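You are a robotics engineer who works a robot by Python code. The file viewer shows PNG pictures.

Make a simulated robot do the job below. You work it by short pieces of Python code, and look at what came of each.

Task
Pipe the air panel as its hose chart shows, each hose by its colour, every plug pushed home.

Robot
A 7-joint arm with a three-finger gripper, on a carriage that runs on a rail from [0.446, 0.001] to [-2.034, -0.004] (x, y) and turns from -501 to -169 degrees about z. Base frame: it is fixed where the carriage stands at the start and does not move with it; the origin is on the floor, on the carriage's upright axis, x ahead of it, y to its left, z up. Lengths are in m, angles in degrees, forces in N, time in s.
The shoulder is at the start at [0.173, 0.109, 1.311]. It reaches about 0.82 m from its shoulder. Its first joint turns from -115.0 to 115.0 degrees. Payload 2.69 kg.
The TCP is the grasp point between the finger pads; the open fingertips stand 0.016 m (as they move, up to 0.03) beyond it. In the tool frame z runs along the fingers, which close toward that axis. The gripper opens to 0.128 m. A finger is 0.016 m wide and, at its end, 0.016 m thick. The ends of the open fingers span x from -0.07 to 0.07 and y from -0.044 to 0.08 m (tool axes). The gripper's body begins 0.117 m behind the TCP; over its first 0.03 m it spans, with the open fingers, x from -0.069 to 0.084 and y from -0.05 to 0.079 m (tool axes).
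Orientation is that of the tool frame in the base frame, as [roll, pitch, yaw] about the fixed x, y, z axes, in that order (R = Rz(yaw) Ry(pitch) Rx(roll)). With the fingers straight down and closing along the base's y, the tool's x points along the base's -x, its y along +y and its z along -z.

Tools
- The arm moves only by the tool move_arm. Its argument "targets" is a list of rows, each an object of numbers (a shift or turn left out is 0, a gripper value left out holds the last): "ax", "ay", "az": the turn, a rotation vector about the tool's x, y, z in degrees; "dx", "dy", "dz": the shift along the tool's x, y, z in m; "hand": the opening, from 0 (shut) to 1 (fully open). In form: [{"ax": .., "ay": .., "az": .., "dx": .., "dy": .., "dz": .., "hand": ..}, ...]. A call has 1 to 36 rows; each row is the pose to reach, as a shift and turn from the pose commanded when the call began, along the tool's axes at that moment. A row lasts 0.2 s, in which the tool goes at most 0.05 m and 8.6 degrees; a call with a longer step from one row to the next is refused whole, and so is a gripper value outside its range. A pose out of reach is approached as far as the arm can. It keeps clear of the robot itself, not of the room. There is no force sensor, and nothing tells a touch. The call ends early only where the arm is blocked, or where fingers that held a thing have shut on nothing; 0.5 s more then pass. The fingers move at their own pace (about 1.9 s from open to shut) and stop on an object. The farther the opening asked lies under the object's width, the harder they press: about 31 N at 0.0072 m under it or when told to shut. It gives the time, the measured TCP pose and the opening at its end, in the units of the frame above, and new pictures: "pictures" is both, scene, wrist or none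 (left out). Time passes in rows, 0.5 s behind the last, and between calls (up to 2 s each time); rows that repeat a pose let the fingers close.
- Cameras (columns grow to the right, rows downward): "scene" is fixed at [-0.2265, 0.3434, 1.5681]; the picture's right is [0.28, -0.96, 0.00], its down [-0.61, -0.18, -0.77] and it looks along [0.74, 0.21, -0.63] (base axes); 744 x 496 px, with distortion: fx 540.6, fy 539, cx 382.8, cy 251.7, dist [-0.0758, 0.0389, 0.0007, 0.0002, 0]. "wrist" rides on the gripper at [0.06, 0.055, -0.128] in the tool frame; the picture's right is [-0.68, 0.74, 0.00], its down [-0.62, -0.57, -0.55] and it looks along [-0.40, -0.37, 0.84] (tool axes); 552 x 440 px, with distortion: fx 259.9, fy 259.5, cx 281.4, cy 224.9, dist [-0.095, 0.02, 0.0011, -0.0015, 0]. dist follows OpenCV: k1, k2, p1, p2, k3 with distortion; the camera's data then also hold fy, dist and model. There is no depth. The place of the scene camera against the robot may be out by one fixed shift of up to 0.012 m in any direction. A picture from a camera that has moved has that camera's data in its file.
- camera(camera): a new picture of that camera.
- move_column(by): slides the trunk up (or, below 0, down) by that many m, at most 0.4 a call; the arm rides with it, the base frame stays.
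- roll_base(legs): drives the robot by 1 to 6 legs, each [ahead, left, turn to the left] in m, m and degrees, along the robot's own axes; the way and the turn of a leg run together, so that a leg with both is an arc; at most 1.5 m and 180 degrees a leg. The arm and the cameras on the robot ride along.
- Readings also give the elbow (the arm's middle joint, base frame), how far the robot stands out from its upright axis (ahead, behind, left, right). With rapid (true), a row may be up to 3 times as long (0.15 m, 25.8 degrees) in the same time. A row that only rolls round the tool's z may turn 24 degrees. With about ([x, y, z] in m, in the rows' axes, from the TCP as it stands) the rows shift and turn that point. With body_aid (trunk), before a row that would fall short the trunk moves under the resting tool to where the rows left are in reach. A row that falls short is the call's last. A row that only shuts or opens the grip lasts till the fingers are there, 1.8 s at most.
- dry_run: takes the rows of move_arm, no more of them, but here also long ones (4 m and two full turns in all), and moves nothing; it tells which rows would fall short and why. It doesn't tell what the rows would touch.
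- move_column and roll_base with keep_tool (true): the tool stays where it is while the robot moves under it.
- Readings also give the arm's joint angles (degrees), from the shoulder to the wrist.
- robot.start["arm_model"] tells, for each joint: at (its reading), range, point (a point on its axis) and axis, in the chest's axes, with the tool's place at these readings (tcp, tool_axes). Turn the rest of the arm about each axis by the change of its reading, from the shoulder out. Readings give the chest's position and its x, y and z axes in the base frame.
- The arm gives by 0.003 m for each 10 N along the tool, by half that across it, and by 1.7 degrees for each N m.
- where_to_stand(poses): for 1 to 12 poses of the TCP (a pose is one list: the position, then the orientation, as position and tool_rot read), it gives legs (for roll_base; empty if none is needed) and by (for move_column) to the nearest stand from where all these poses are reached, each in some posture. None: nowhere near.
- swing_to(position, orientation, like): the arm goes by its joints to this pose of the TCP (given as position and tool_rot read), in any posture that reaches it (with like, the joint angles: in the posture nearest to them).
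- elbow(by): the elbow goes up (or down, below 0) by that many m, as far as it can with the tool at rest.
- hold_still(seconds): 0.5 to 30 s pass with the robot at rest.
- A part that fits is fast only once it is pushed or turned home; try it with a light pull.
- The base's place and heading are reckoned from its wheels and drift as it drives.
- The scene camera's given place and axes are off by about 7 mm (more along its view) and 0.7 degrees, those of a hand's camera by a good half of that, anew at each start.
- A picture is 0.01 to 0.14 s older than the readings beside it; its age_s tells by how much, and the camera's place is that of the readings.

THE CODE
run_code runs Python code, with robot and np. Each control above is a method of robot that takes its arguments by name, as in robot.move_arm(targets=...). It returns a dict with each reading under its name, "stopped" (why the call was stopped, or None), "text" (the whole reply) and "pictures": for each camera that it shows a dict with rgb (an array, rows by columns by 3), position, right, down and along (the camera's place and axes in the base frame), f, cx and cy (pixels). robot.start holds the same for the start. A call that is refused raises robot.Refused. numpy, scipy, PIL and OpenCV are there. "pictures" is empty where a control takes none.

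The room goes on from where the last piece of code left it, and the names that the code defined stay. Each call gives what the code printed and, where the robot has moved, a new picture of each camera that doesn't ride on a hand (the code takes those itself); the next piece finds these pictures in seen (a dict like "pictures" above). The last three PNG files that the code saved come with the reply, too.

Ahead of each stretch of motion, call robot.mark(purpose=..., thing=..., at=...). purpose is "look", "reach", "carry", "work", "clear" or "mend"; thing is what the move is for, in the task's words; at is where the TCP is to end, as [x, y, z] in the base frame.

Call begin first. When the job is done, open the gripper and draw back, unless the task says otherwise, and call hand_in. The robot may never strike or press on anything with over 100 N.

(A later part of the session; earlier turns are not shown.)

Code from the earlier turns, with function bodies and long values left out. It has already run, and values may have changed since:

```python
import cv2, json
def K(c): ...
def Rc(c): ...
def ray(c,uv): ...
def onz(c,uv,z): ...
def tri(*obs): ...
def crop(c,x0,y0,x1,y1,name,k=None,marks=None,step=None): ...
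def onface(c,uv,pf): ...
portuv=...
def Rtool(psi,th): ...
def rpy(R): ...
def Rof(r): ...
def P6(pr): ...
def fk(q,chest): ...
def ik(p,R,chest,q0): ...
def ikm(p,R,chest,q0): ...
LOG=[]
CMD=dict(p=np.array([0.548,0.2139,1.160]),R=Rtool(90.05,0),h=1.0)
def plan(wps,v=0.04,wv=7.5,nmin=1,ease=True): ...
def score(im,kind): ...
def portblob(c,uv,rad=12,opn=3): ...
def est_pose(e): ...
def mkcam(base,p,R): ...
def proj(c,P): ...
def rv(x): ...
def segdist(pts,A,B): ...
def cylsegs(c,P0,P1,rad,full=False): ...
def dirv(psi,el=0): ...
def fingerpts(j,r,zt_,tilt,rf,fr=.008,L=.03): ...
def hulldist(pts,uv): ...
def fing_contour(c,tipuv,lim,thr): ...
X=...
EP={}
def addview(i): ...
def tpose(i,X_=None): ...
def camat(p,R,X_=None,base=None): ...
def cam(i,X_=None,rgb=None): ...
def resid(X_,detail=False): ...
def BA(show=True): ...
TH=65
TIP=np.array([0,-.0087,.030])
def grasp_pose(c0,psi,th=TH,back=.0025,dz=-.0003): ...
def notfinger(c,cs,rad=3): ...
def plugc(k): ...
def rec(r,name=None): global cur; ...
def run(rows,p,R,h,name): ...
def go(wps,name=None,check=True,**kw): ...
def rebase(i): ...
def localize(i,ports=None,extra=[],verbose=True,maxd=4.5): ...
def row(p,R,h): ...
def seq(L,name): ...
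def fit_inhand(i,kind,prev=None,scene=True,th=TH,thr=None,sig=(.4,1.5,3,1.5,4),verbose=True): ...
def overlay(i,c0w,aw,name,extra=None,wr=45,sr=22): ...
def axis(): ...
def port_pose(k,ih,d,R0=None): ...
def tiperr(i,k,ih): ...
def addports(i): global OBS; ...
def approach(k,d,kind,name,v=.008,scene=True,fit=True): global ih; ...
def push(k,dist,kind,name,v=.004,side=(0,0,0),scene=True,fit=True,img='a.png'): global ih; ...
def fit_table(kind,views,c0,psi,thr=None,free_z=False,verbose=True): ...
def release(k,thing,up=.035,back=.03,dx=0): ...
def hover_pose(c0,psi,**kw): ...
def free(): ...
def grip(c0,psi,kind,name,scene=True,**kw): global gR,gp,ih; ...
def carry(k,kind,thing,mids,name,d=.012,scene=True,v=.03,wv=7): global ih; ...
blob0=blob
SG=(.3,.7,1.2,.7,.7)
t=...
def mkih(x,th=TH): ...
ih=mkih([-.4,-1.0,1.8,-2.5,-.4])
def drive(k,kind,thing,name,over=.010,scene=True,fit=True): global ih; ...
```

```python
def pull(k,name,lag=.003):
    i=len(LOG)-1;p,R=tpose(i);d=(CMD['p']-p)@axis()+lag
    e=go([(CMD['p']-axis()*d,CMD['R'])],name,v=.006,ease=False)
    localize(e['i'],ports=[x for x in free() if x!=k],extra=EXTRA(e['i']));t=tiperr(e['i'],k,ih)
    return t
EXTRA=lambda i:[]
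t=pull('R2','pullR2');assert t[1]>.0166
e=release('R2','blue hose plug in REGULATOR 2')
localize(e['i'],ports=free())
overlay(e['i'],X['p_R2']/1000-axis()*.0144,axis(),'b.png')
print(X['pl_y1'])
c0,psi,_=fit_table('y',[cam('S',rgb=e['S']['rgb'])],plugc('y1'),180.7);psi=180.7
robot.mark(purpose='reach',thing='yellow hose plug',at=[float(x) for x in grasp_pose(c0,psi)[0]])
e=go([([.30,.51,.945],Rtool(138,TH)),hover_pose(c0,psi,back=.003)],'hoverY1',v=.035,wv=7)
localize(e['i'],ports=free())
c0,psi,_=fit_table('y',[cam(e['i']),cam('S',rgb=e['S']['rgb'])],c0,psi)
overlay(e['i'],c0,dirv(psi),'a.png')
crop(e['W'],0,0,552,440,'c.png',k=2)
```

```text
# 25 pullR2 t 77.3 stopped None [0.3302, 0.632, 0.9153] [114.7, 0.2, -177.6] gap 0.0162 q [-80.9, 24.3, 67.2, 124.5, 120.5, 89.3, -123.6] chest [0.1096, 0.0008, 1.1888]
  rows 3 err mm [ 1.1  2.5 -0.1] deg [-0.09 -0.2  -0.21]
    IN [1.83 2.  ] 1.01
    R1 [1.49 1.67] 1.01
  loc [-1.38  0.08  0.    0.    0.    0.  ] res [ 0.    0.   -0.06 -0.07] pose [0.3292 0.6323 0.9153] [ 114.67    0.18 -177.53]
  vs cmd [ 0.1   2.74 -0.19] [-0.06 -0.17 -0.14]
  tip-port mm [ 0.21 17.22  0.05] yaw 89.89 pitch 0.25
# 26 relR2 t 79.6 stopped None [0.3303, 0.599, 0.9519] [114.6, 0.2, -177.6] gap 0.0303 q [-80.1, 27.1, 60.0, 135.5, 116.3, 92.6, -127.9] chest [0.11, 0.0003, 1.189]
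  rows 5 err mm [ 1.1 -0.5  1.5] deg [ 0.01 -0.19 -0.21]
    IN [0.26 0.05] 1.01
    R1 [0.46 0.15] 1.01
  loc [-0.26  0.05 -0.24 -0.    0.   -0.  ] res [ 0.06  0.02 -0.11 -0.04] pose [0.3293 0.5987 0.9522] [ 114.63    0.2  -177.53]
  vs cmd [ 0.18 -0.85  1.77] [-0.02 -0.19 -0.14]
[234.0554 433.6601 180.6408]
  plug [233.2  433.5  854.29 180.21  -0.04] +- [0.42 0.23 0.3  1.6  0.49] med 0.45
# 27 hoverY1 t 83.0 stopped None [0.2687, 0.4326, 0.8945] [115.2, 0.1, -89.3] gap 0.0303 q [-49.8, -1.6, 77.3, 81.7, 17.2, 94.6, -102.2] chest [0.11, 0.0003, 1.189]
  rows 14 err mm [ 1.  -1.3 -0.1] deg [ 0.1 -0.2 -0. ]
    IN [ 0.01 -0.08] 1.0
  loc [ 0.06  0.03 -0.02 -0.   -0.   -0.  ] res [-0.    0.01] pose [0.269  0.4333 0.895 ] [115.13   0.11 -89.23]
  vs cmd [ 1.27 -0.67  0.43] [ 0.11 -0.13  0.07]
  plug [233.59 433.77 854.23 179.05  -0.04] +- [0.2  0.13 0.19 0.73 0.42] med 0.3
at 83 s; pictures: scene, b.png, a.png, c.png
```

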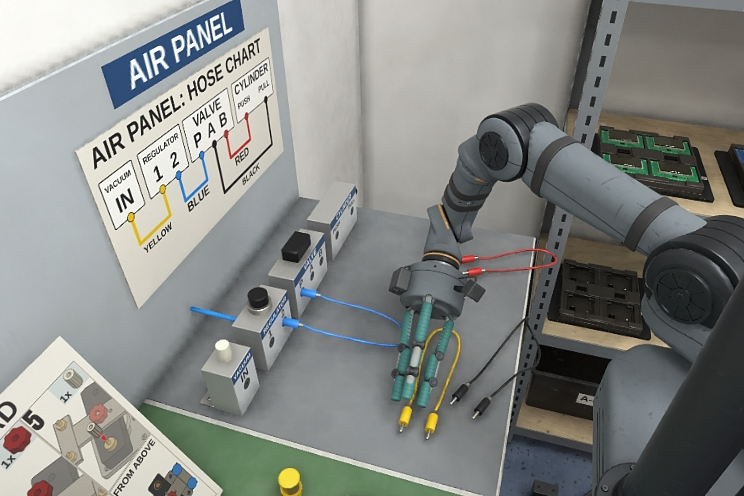

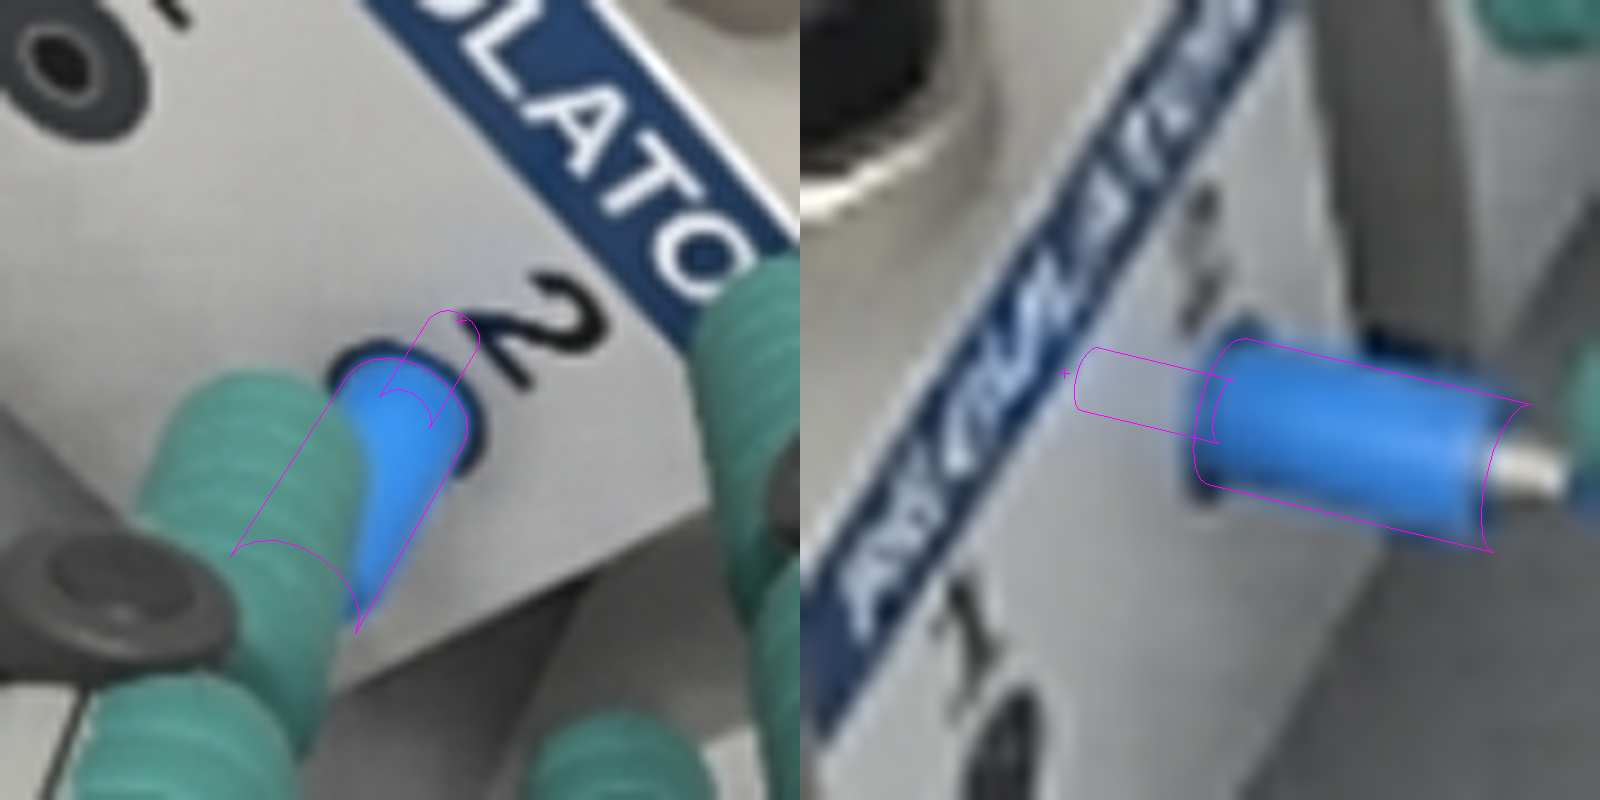

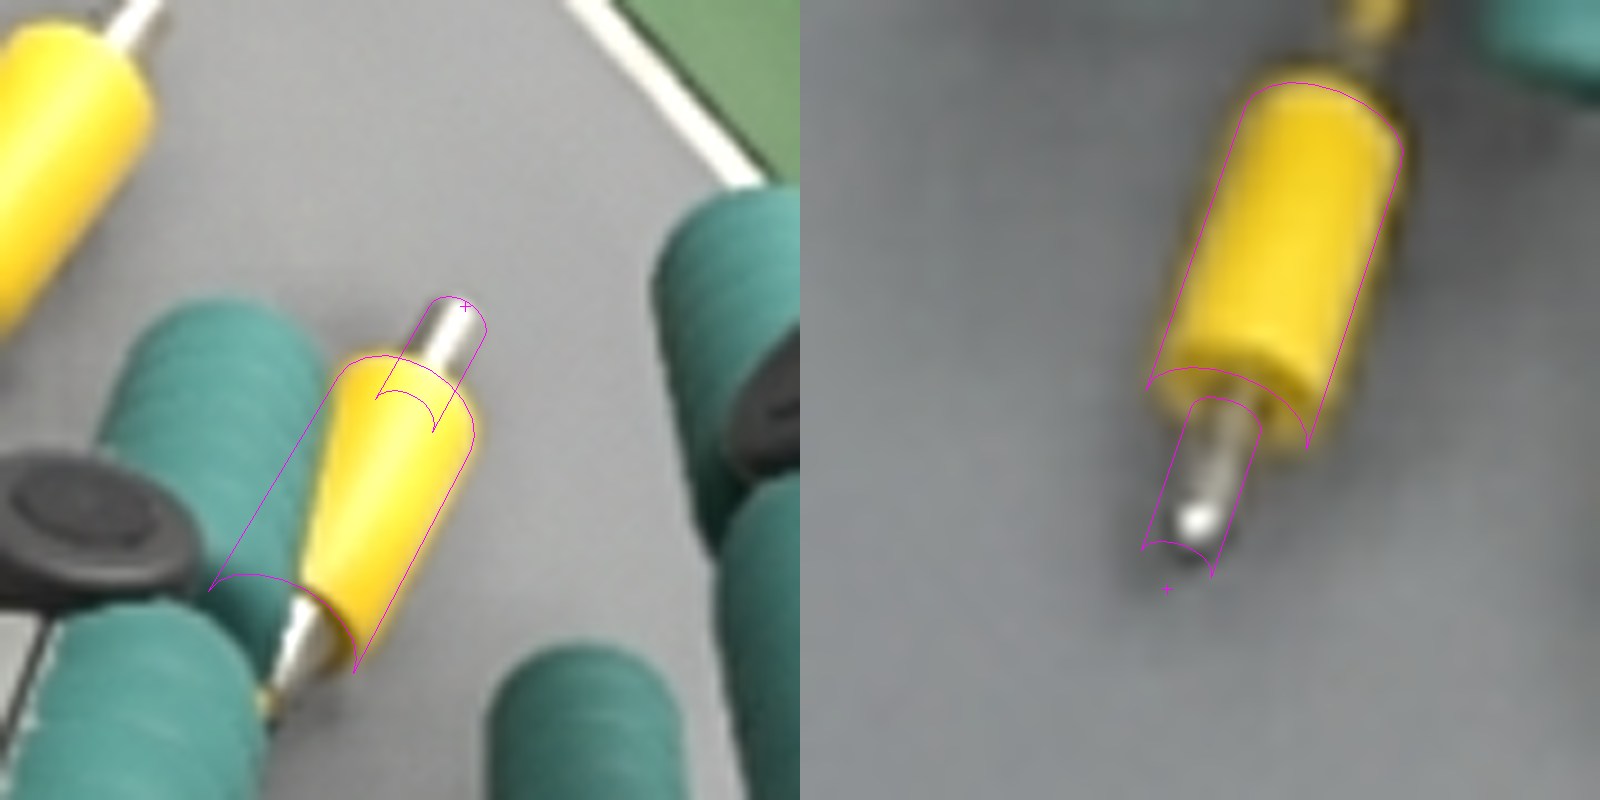

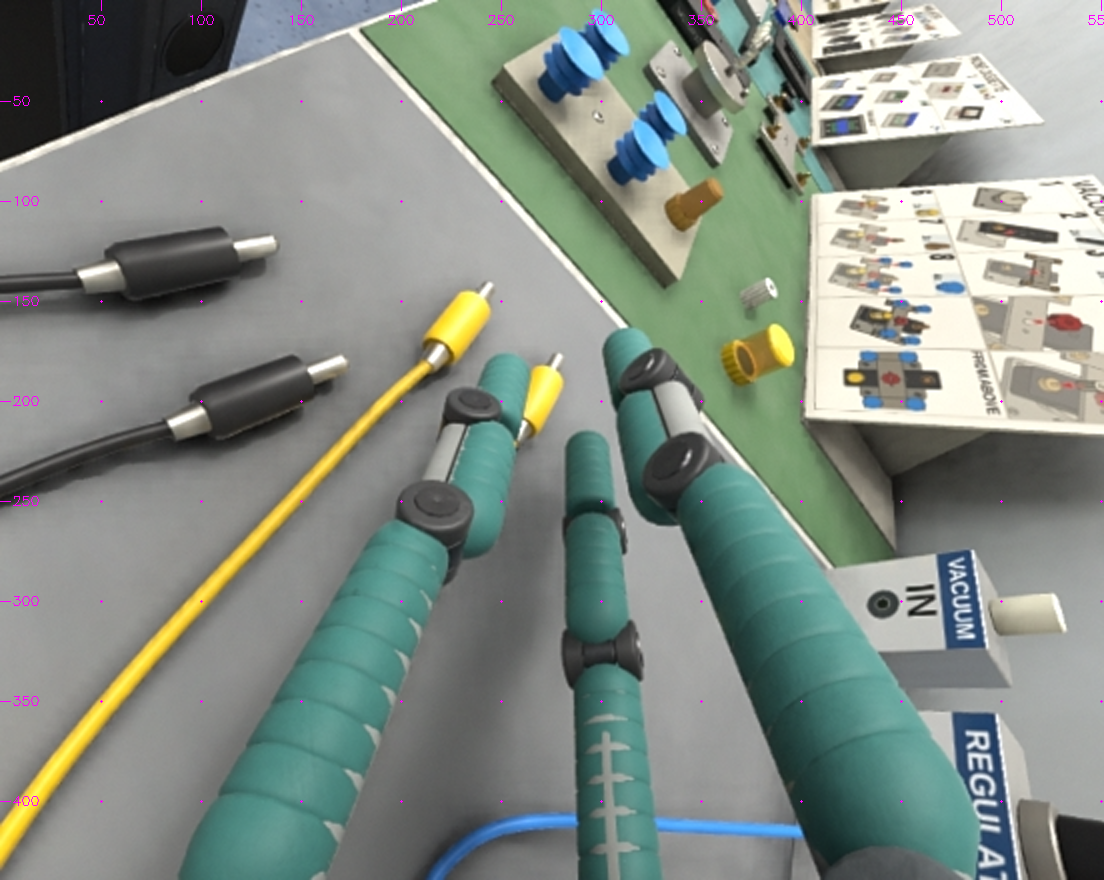

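```python
ihn=mkih([0,-1,2.8,-1,0])
def dry(wps):
    d=robot.dry_run(targets=[row(w[0],w[1],CMD['h']) for w in wps]);print(d['text'])
g=grasp_pose(c0,180)
midsY1=[([.238,.47,.888],160),([.270,.58,.897],108)]
pp=port_pose('R1',ihn,-.014)
dry([g]+[grasp_pose(np.array(m),ps) for m,ps in midsY1]+[port_pose('R1',ihn,.012),port_pose('R1',ihn,-.028),(pp[0]+[0,-.03,.035],pp[1]),(np.array([.28,.51,.945]),Rtool(138,TH)),g])
midsY2=[([.228,.45,.888],160),([.198,.58,.897],108)]
pp=port_pose('IN',ihn,-.014)
dry([g]+[grasp_pose(np.array(m),ps) for m,ps in midsY2]+[port_pose('IN',ihn,.012),port_pose('IN',ihn,-.028),(pp[0]+[0,-.03,.035],pp[1]),(np.array([.30,.56,.98]),Rtool(110,TH))])
```

```text
every row is in reach
every row is in reach
at 83 s; pictures: scene
```

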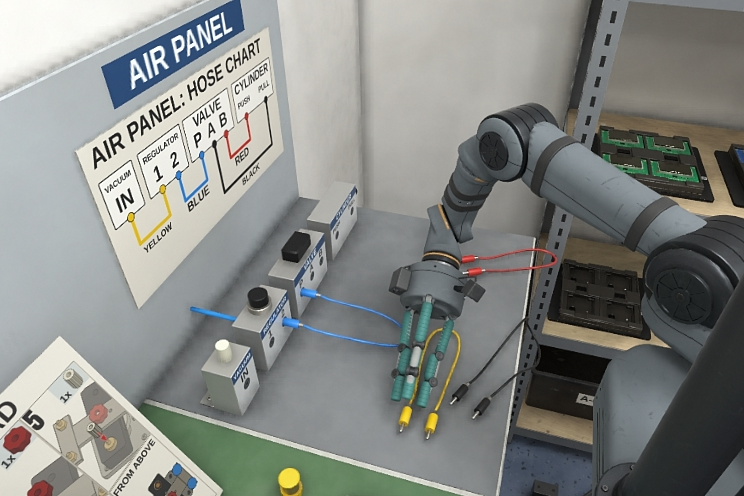

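```python
def carry(k,kind,thing,mids,name,d=.012,scene=True,v=.03,wv=7,fit=True):
    global ih
    pp,pR=port_pose(k,ih,d)
    robot.mark(purpose='carry',thing=thing,at=[float(x) for x in port_pose(k,ih,.002)[0]])
    e=go([(CMD['p']+[0,0,.012],CMD['R'])]+[grasp_pose(np.array(m),ps) for m,ps in mids]+[(pp,pR)],name,v=v,wv=wv)
    p,R=localize(e['i'],ports=[x for x in free() if x!=k],extra=EXTRA(e['i']))
    if fit: ih=fit_inhand(e['i'],kind,prev=ih[0],sig=SG,scene=scene)
    tiperr(e['i'],k,ih)
    overlay(e['i'],p+R@ih[1],R@ih[2],'a.png',extra=[X['p_'+k]/1000],wr=35)
    crop(e['W'],0,0,552,440,'c.png',k=2)
    return e
e=grip(c0,180.0,'y','gripY1',back=.003)
ih=fit_inhand(e['i'],'y',prev=np.array([0,-1,2.8,0,0]),sig=SG)
e=carry('R1','y','yellow hose plug to REGULATOR 1',midsY1,'preR1')
```

```text
# 28 gripY1 t 89.2 stopped None [0.2609, 0.4328, 0.8767] [114.8, 0.1, -90.1] gap 0.0164 q [-50.4, -1.4, 80.4, 81.0, 19.6, 92.4, -102.6] chest [0.11, 0.0, 1.1891]
  rows 5 err mm [ 0.8 -1.   1.6] deg [ 0.1  0.2 -0.1]
    IN [0.35 0.57] 1.02
  loc [-0.41 -0.26 -0.17 -0.01 -0.    0.02] res [-0.03 -0.07] pose [0.2605 0.4333 0.8761] [114.72   0.03 -90.05]
  vs cmd [ 0.37 -0.44  1.03] [ 0.03  0.28 -0.05]
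  in hand (left,up,ahead,yaw,pitch) [-0.79 -1.85  3.75 -1.18  0.17 -0.03 -0.11] +- [0.22 0.37 0.4  0.65 0.55 0.16 0.21] med 0.23 world c [0.2331 0.4342 0.8538] dir [-0.9997  0.0215  0.008 ]
  in hand (left,up,ahead,yaw,pitch) [-0.75 -1.73  3.62 -0.92  0.13 -0.01 -0.15] +- [0.21 0.36 0.39 0.65 0.48 0.16 0.24] med 0.25 world c [0.2332 0.4341 0.854 ] dir [-0.9998  0.017   0.0073]
# 29 preR1 t 93.5 stopped None [0.2804, 0.6011, 0.9165] [115.1, 0.0, -179.1] gap 0.0164 q [-84.5, 22.2, 68.8, 135.7, 121.2, 105.0, -134.5] chest [0.1103, 0.0002, 1.189]
  rows 15 err mm [ 0.4 -0.   0.1] deg [ 0.03 -0.   -0.12]
    IN [1.87 0.64] 1.01
    A [1.37 0.57] 0.95
    B [1.28 0.56] 0.93
  loc [-1.19  0.06 -0.84 -0.01  0.02  0.02] res [-0.04 -0.02 -0.06 -0.01 -0.06 -0.03] pose [0.2796 0.6008 0.9159] [ 115.09   -0.05 -179.06]
  vs cmd [-0.38 -0.37 -0.53] [ 0.04  0.05 -0.08]
  in hand (left,up,ahead,yaw,pitch) [-0.48 -1.49  3.11 -0.42  0.85 -0.18  0.53] +- [0.26 0.47 0.52 0.67 0.61 0.25 0.2 ] med 0.45 world c [0.2796 0.6274 0.8938] dir [-0.009   0.9999  0.0132]
  tip-port mm [ -0.82 -12.88   0.14] yaw 90.52 pitch 0.76
at 94 s; pictures: scene, b.png, a.png, c.png
```

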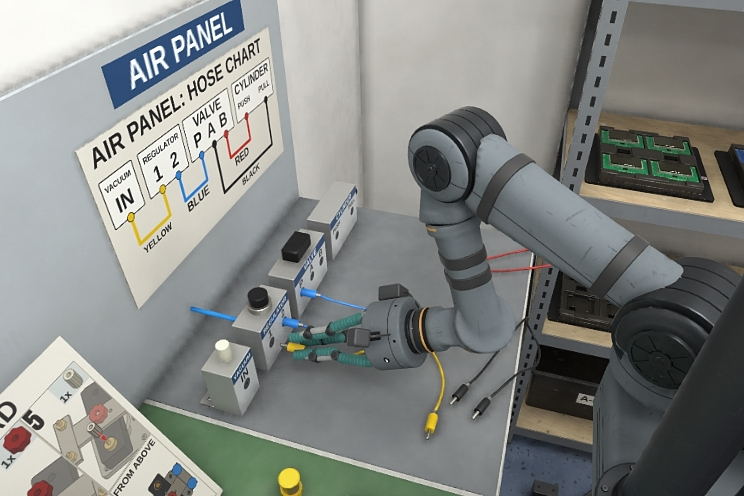

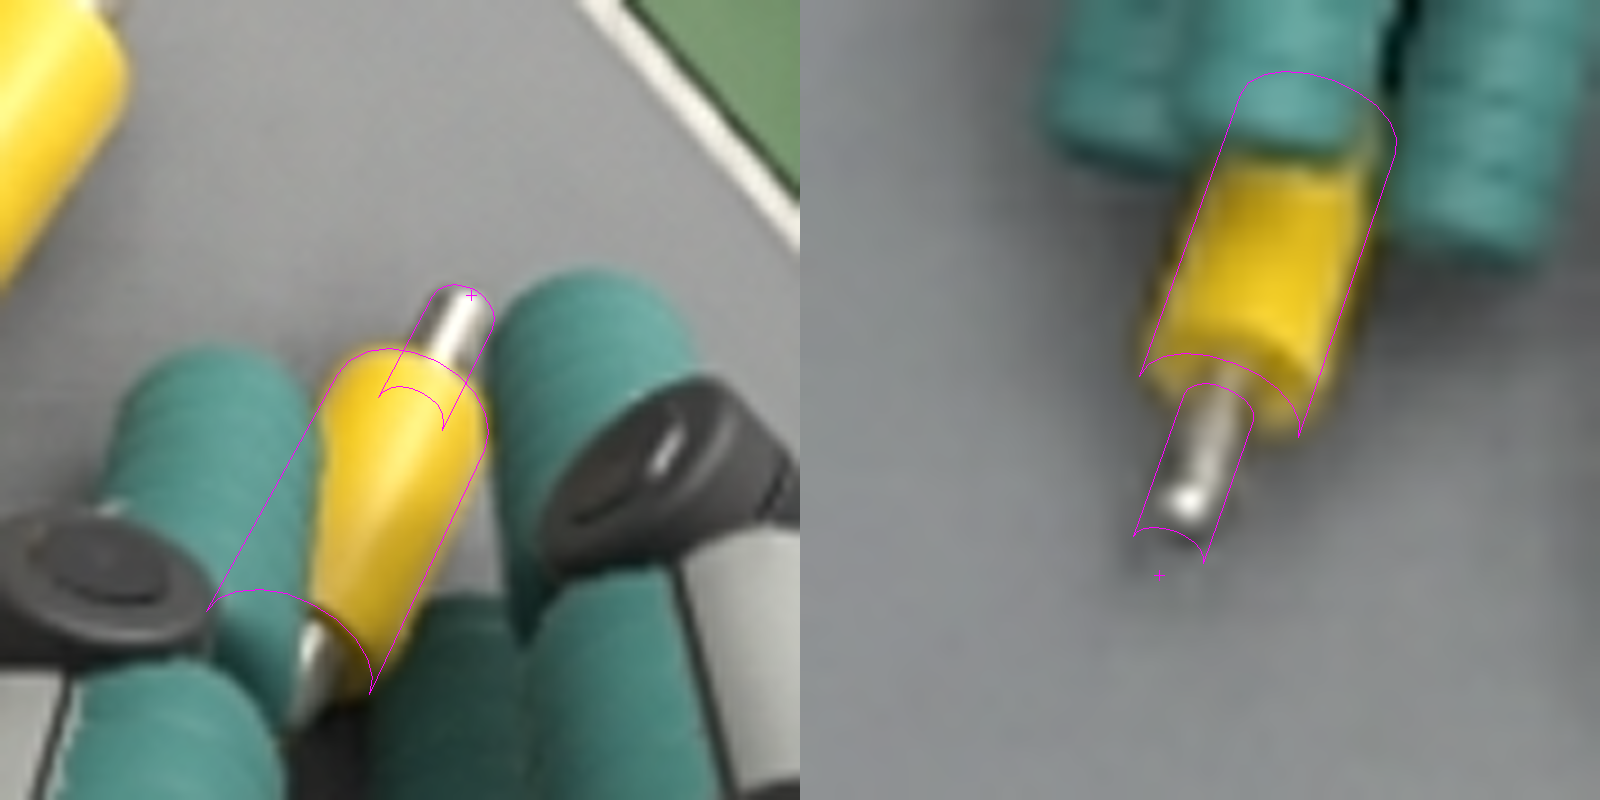

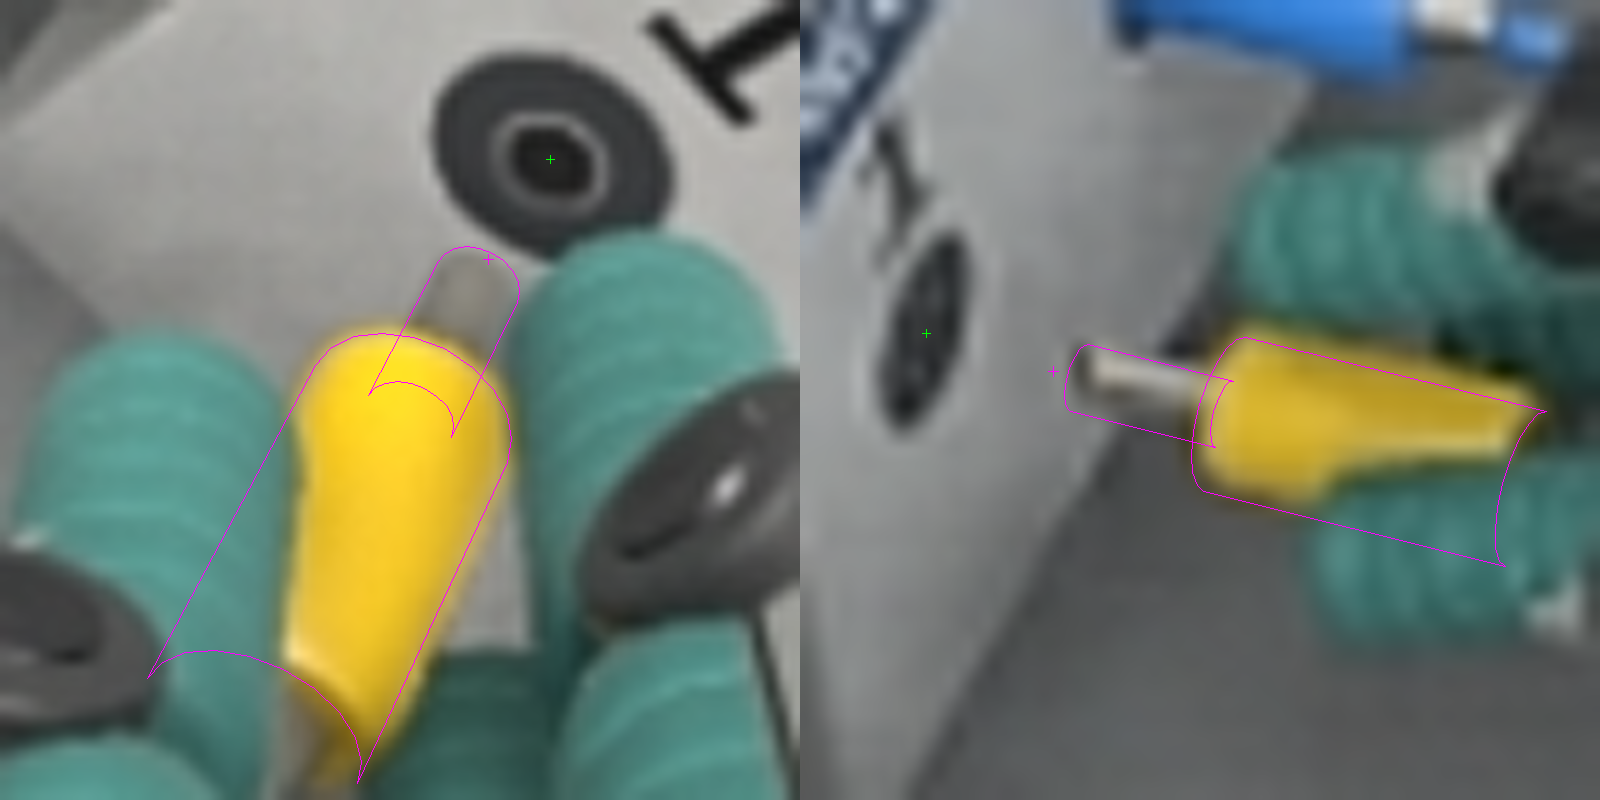

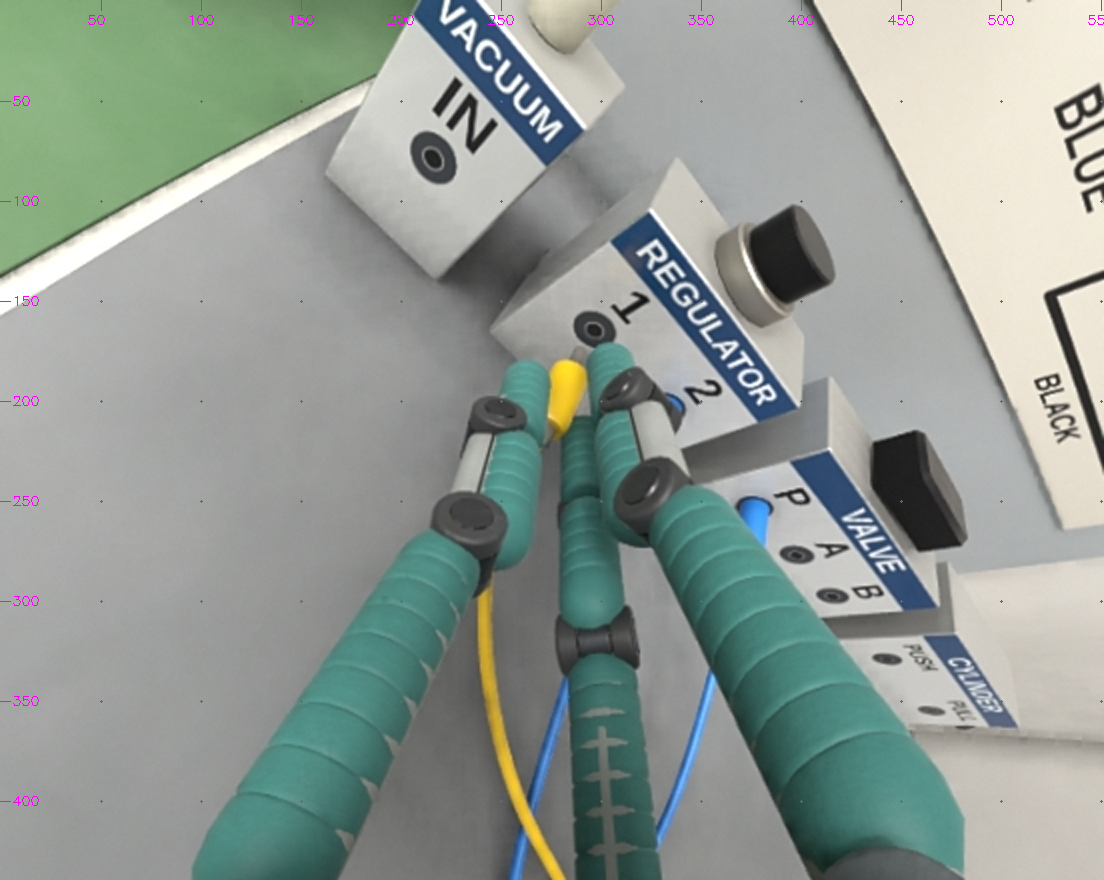

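```python
def facept(x,z):
    f=X['face'];x=np.asarray(x,float);return np.stack([x,(f[0]+np.radians(f[1])*(x*1000-400))/1000,np.asarray(z,float)+0*x],-1)
def rect(c,x,z,hw,hh,res=.0004):
    xs=x+np.arange(-round(hw/res),round(hw/res)+1)*res;zs=z-np.arange(-round(hh/res),round(hh/res)+1)*res
    XX,ZZ=np.meshgrid(xs,zs);P=facept(XX,ZZ).reshape(-1,3);q=(P-c['position'])@Rc(c)
    if q[:,2].min()<.04 or (np.hypot(q[:,0],q[:,1])/q[:,2]).max()>1.45: return None
    uv=proj(c,P).reshape(XX.shape+(2,)).astype(np.float32)
    if uv.min()<1 or uv[...,0].max()>c['rgb'].shape[1]-2 or uv[...,1].max()>c['rgb'].shape[0]-2: return None
    return cv2.remap(np.ascontiguousarray(c['rgb']),uv[...,0],uv[...,1],cv2.INTER_CUBIC)
LM=[(x,.9365,.012,.0085) for x in (.180,.207,.275,.305,.335,.432,.465,.60,.625,.65)]+[(X['p_'+k][0]/1000,.916,.012,.010) for k in portuv]
REF=[3,4,9,10,19,22,26,29]
def EXTRA(i,verbose=True):
    if i not in EP: addview(i)
    c=cam(i);out=[];msg=[]
    for x,z,hw,hh in LM:
        P=facept(x,z)
        if np.linalg.norm(P-c['position'])>.42: continue
        cur_=rect(c,x,z,hw+.0048,hh+.0048)
        if cur_ is None or (score(cur_[8:-8,8:-8],'f')>32).mean()>.02: continue
        best=None
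        for j in REF:
            if j==i: continue
            cj=cam(j);t=rect(cj,x,z,hw,hh)
            if t is None or (score(t,'f')>32).mean()>.01: continue
            v=P-cj['position'];qual=v[1]/np.linalg.norm(v)**3
            if best is None or qual>best[0]: best=(qual,t,j)
        if best is None: continue
        m=cv2.matchTemplate(cur_.mean(2).astype(np.float32),best[1].mean(2).astype(np.float32),cv2.TM_CCOEFF_NORMED)
        a,b=np.unravel_index(m.argmax(),m.shape)
        if m[a,b]<.9 or min(a,b)<1 or max(a,b)>23: continue
        sub=lambda l,c_,r_:(l-r_)/(2*(l-2*c_+r_))
        dx=(b-12+sub(m[a,b-1],m[a,b],m[a,b+1]))*.0004;dz=-(a-12+sub(m[a-1,b],m[a,b],m[a+1,b]))*.0004
        out.append((P,proj(c,facept(x+dx,z+dz))[0]));msg.append('%.3f/%d:%.1f,%.1f'%(x,best[2],dx*1000,dz*1000))
    if verbose: print('   lm',' '.join(msg))
    return out
_=EXTRA(29)
def approach(k,d,kind,name,v=.005,scene=True,fit=False):
    global ih
    rebase(len(LOG)-1)
    pp,pR=port_pose(k,ih,d)
    e=go([(pp,pR)],name,v=v)
    p,R=localize(e['i'],ports=[x for x in free() if x!=k],extra=EXTRA(e['i']))
    if fit: ih=fit_inhand(e['i'],kind,prev=ih[0],sig=SG,scene=scene)
    tiperr(e['i'],k,ih)
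    overlay(e['i'],p+R@ih[1],R@ih[2],'b.png',extra=[X['p_'+k]/1000],wr=35)
    return e
ih=mkih([-.4,-1.3,3.0,-.7,.3])
e=approach('R1',.001,'y','mouthR1')
```

```text
lm 0.207/26:0.1,-0.0 0.275/22:0.1,0.0 0.305/22:0.1,0.1 0.335/10:0.2,0.1 0.432/10:0.2,0.0 0.465/10:0.2,0.0 0.194/26:0.1,0.1 0.280/22:0.1,0.0 0.328/10:0.1,-0.0 0.404/10:0.1,0.0 0.449/10:0.2,-0.0 0.495/10:0.2,-0.0
# 30 mouthR1 t 97.1 stopped None [0.2796, 0.6133, 0.918] [115.1, -0.1, -179.0] gap 0.0164 q [-84.7, 21.1, 67.8, 133.6, 123.8, 101.5, -131.2] chest [0.1099, 0.0004, 1.189]
  rows 3 err mm [-0.6  0.5  2. ] deg [0.2  0.1  0.19]
   lm 0.207/29:0.1,1.0 0.275/22:0.1,1.0 0.305/22:0.1,1.0 0.335/10:0.2,1.0 0.432/10:0.0,0.9 0.465/10:-0.0,0.9 0.600/10:-0.4,0.9 0.194/29:0.1,1.0 0.404/10:0.0,0.9 0.449/10:-0.1,0.9 0.495/10:-0.1,0.9
    IN [ 0.83 -0.8 ] 1.03
  loc [-0.14 -0.06 -0.92 -0.01 -0.02 -0.02] res [ 0.06  0.03 -0.05 -0.03 -0.07  0.01 -0.11 -0.08 -0.02 -0.01 -0.01 -0.    0.04  0.06  0.03  0.03  0.01 -0.01  0.08  0.02  0.03  0.01 -0.02  0.01] pose [0.2794 0.6128 0.9172] [ 115.08   -0.08 -178.98]
  vs cmd [-0.81 -0.07  1.11] [0.22 0.08 0.22]
  tip-port mm [-1.05 -0.99  1.33] yaw 90.32 pitch 0.22
at 98 s; pictures: scene, b.png
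```

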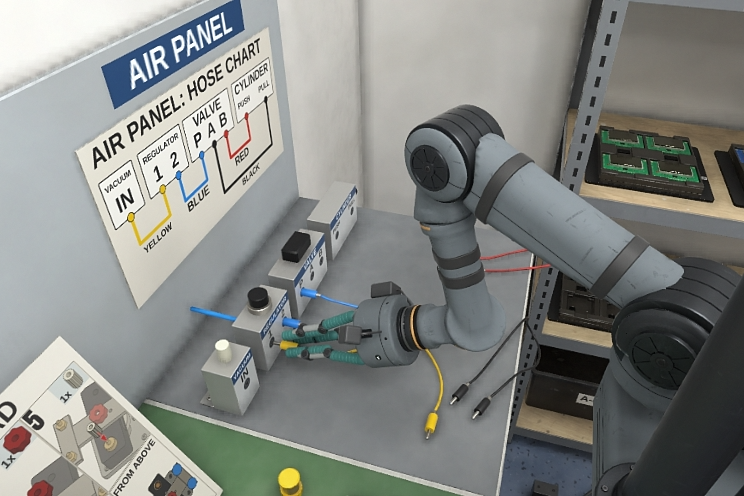

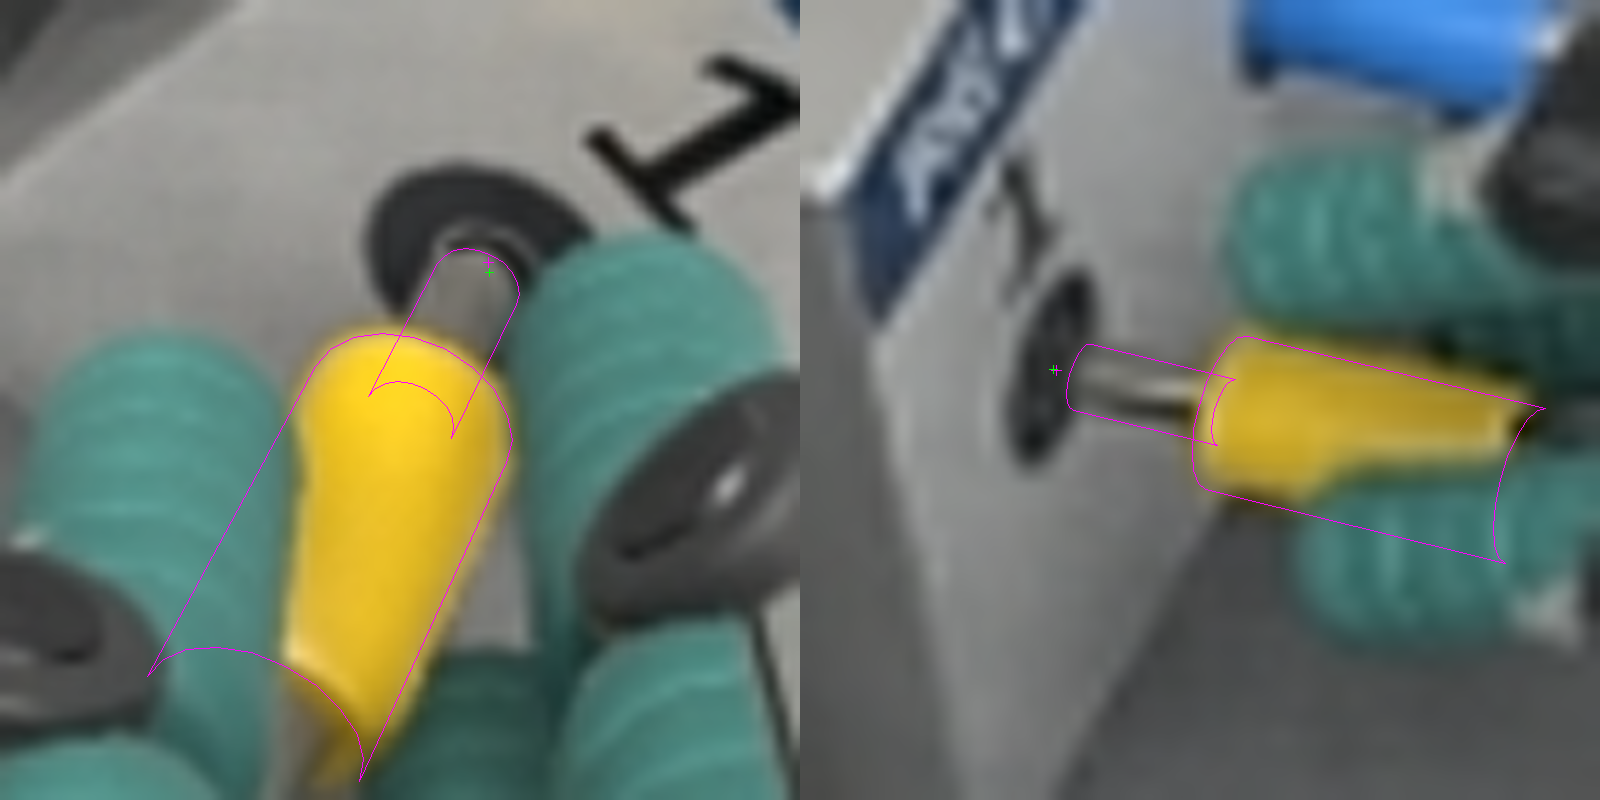

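```python
def drive(k,kind,thing,name,over=.010,scene=True,fit=True):
    global ih
    rebase(len(LOG)-1)
    robot.mark(purpose='work',thing=thing,at=[float(x) for x in port_pose(k,ih,-.0172)[0]])
    d0=-tiperr(len(LOG)-1,k,ih)@axis()
    ds=[d0-.0007,d0-.003]+list(np.linspace(d0-.006,-.0172-over,6))
    e=seq([port_pose(k,ih,d)+(0,) for d in ds],name)
    p,R=localize(e['i'],ports=[x for x in free() if x!=k],extra=EXTRA(e['i'],False))
    if fit: ih=fit_inhand(e['i'],kind,prev=ih[0],sig=SG,scene=scene)
    e['tip']=tiperr(e['i'],k,ih)
    overlay(e['i'],p+R@ih[1],R@ih[2],'a.png',extra=[X['p_'+k]/1000],wr=35)
    return e
e=drive('R1','y','yellow hose plug into REGULATOR 1','homeR1')
```

```text
tip-port mm [-1.05 -0.99  1.33] yaw 90.32 pitch 0.22
# 31 homeR1 t 99.8 stopped None [0.2799, 0.6314, 0.9144] [116.4, 0.0, -179.6] gap 0.0164 q [-85.2, 19.1, 66.4, 129.2, 130.2, 92.9, -124.2] chest [0.1093, -0.0015, 1.1907]
  rows 8 err mm [-0.2 -9.6 -1.6] deg [-1.1  -0.01 -0.41]
    IN [-0.66  0.91] 1.01
  loc [-0.02  0.3   0.57  0.    0.03 -0.03] res [ 0.04 -0.    0.   -0.01 -0.06  0.06 -0.05 -0.04 -0.04  0.03 -0.03  0.01  0.1  -0.06  0.03  0.03  0.08  0.04 -0.02 -0.02 -0.04 -0.05] pose [0.2805 0.6325 0.9151] [ 116.38   -0.03 -179.6 ]
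  vs cmd [ 0.41 -8.58 -0.94] [-1.08  0.02 -0.4 ]
  in hand (left,up,ahead,yaw,pitch) [-0.3  -0.94  2.71 -0.63  2.1  -0.08  0.33] +- [0.22 0.42 0.46 0.54 0.69 0.18 0.2 ] med 0.37 world c [0.2806 0.6582 0.893 ] dir [0.0039 0.9999 0.0126]
  tip-port mm [ 0.62 17.92 -0.67] yaw 89.77 pitch 0.72
at 100 s; pictures: scene, a.png
```

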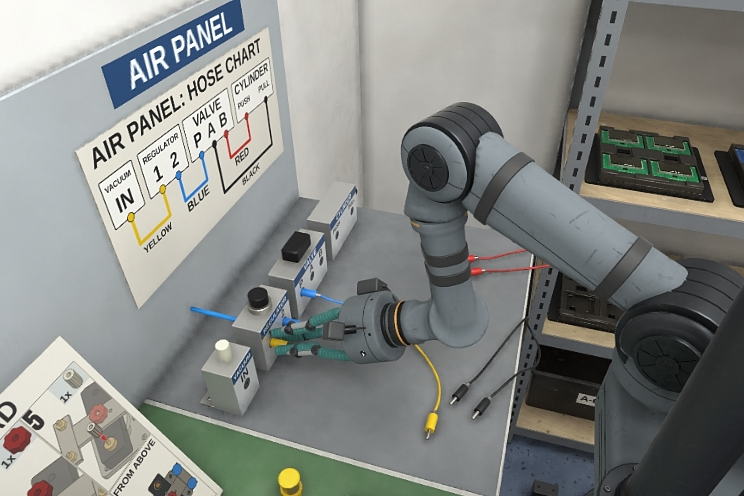

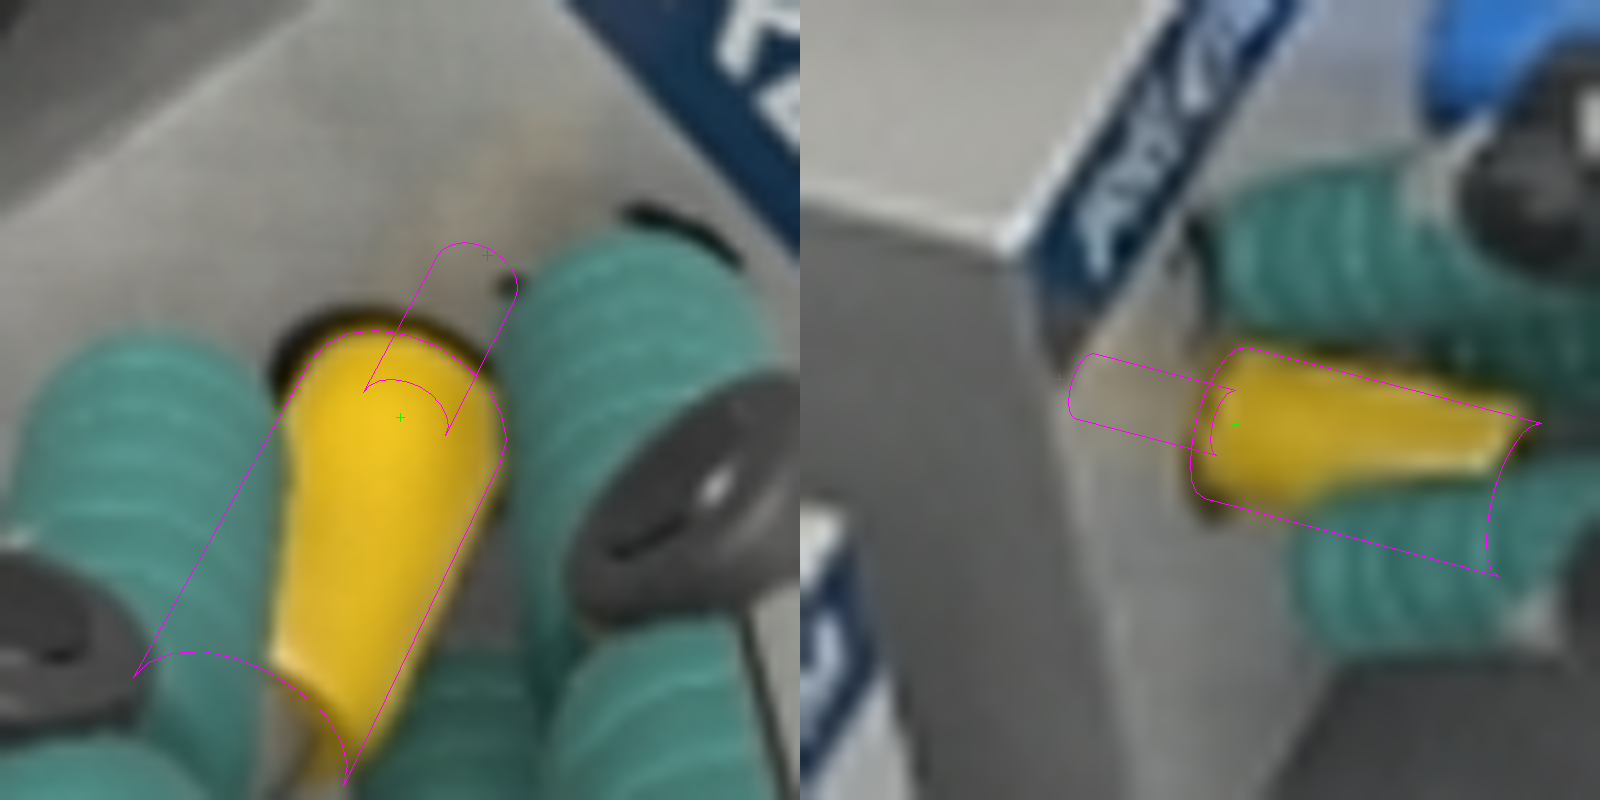

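```python
t0=e['tip']
def pull(k,name,lag=.0028):
    i=len(LOG)-1;p,R=tpose(i);d=(CMD['p']-p)@axis()+lag
    e=go([(CMD['p']-axis()*d,CMD['R'])],name,v=.006,ease=False)
    localize(e['i'],ports=[x for x in free() if x!=k],extra=EXTRA(e['i'],False));t=tiperr(e['i'],k,ih)
    return t
t=pull('R1','pullR1');assert t[1]>t0[1]-.0005
e=release('R1','yellow hose plug in REGULATOR 1')
localize(e['i'],ports=free(),extra=EXTRA(e['i'],False));REF.append(e['i'])
overlay(e['i'],X['p_R1']/1000-axis()*.0144,axis(),'b.png')
print(X['pl_y2'])
c0,psi,_=fit_table('y',[cam('S',rgb=e['S']['rgb'])],plugc('y2'),180.3)
robot.mark(purpose='reach',thing='second yellow hose plug',at=[float(x) for x in grasp_pose(c0,psi)[0]])
e=go([([.272,.52,.948],Rtool(135,TH)),hover_pose(c0,psi,back=.003)],'hoverY2',v=.035,wv=7)
localize(e['i'],ports=free(),extra=EXTRA(e['i']))
c0,psi,_=fit_table('y',[cam(e['i']),cam('S',rgb=e['S']['rgb'])],c0,psi)
overlay(e['i'],c0,dirv(psi),'a.png')
crop(e['W'],0,0,552,440,'c.png',k=2)
```

```text
# 32 pullR1 t 103.2 stopped None [0.2797, 0.6311, 0.9141] [115.8, 0.2, -179.6] gap 0.0164 q [-85.2, 19.5, 66.9, 130.0, 128.9, 95.6, -126.1] chest [0.1105, 0.0008, 1.1908]
  rows 2 err mm [-0.4  1.4 -1.9] deg [-0.5  -0.21 -0.41]
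    IN [-0.96  0.36] 1.03
  loc [ 0.11  1.26 -0.47 -0.    0.02 -0.  ] res [ 0.03  0.01 -0.   -0.01 -0.07  0.04 -0.06 -0.03 -0.04 -0.   -0.   -0.02  0.06  0.04  0.01  0.01  0.04  0.   -0.02 -0.03  0.02 -0.07] pose [0.2804 0.6321 0.9149] [ 115.74    0.12 -179.6 ]
  vs cmd [ 0.27  2.49 -1.19] [-0.44 -0.12 -0.41]
  tip-port mm [ 0.55 17.85 -0.29] yaw 89.77 pitch 1.37
# 33 relR1 t 105.9 stopped None [0.2814, 0.6, 0.9502] [115.8, 0.1, -179.1] gap 0.0307 q [-84.1, 21.5, 60.2, 140.9, 123.9, 100.1, -130.8] chest [0.1098, 0.0003, 1.1907]
  rows 5 err mm [ 1.2  0.3 -0.8] deg [-0.5  -0.11  0.09]
    IN [1.06 1.19] 1.0
  loc [-1.07  0.08  0.01  0.    0.    0.01] res [-0.04  0.16 -0.02 -0.04  0.03 -0.09  0.04 -0.   -0.06 -0.1 ] pose [0.2802 0.6    0.9506] [ 115.74    0.12 -179.12]
  vs cmd [ 0.04  0.39 -0.48] [-0.44 -0.12  0.08]
[234.1638 393.2701 180.2167]
  plug [233.47 393.41 854.29 179.03  -0.02] +- [0.4  0.23 0.3  1.62 0.49] med 0.48
# 34 hoverY2 t 109.2 stopped None [0.2685, 0.3923, 0.8956] [115.2, -0.5, -91.1] gap 0.0307 q [-46.4, -1.7, 74.0, 94.5, 20.6, 86.4, -105.5] chest [0.1099, 0.0, 1.1907]
  rows 14 err mm [ 0.5 -0.5  1.1] deg [-0.5  -0.19 -0.13]
   lm 0.180/33:-0.1,0.2 0.207/29:-0.1,0.2 0.275/22:-0.0,0.2 0.194/29:-0.1,0.3
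    IN [ 0.34 -0.02] 1.0
  loc [ 0.07 -0.06 -0.19 -0.01 -0.   -0.  ] res [ 0.05  0.02  0.05  0.03  0.01 -0.02 -0.04  0.03 -0.12 -0.04] pose [0.269  0.3919 0.895 ] [115.13  -0.5  -91.09]
  vs cmd [ 0.97 -0.96  0.45] [-0.5  -0.12 -0.12]
  plug [233.73 394.29 854.59 178.33  -0.03] +- [0.21 0.15 0.21 0.75 0.4 ] med 0.38
at 109 s; pictures: scene, b.png, a.png, c.png
```

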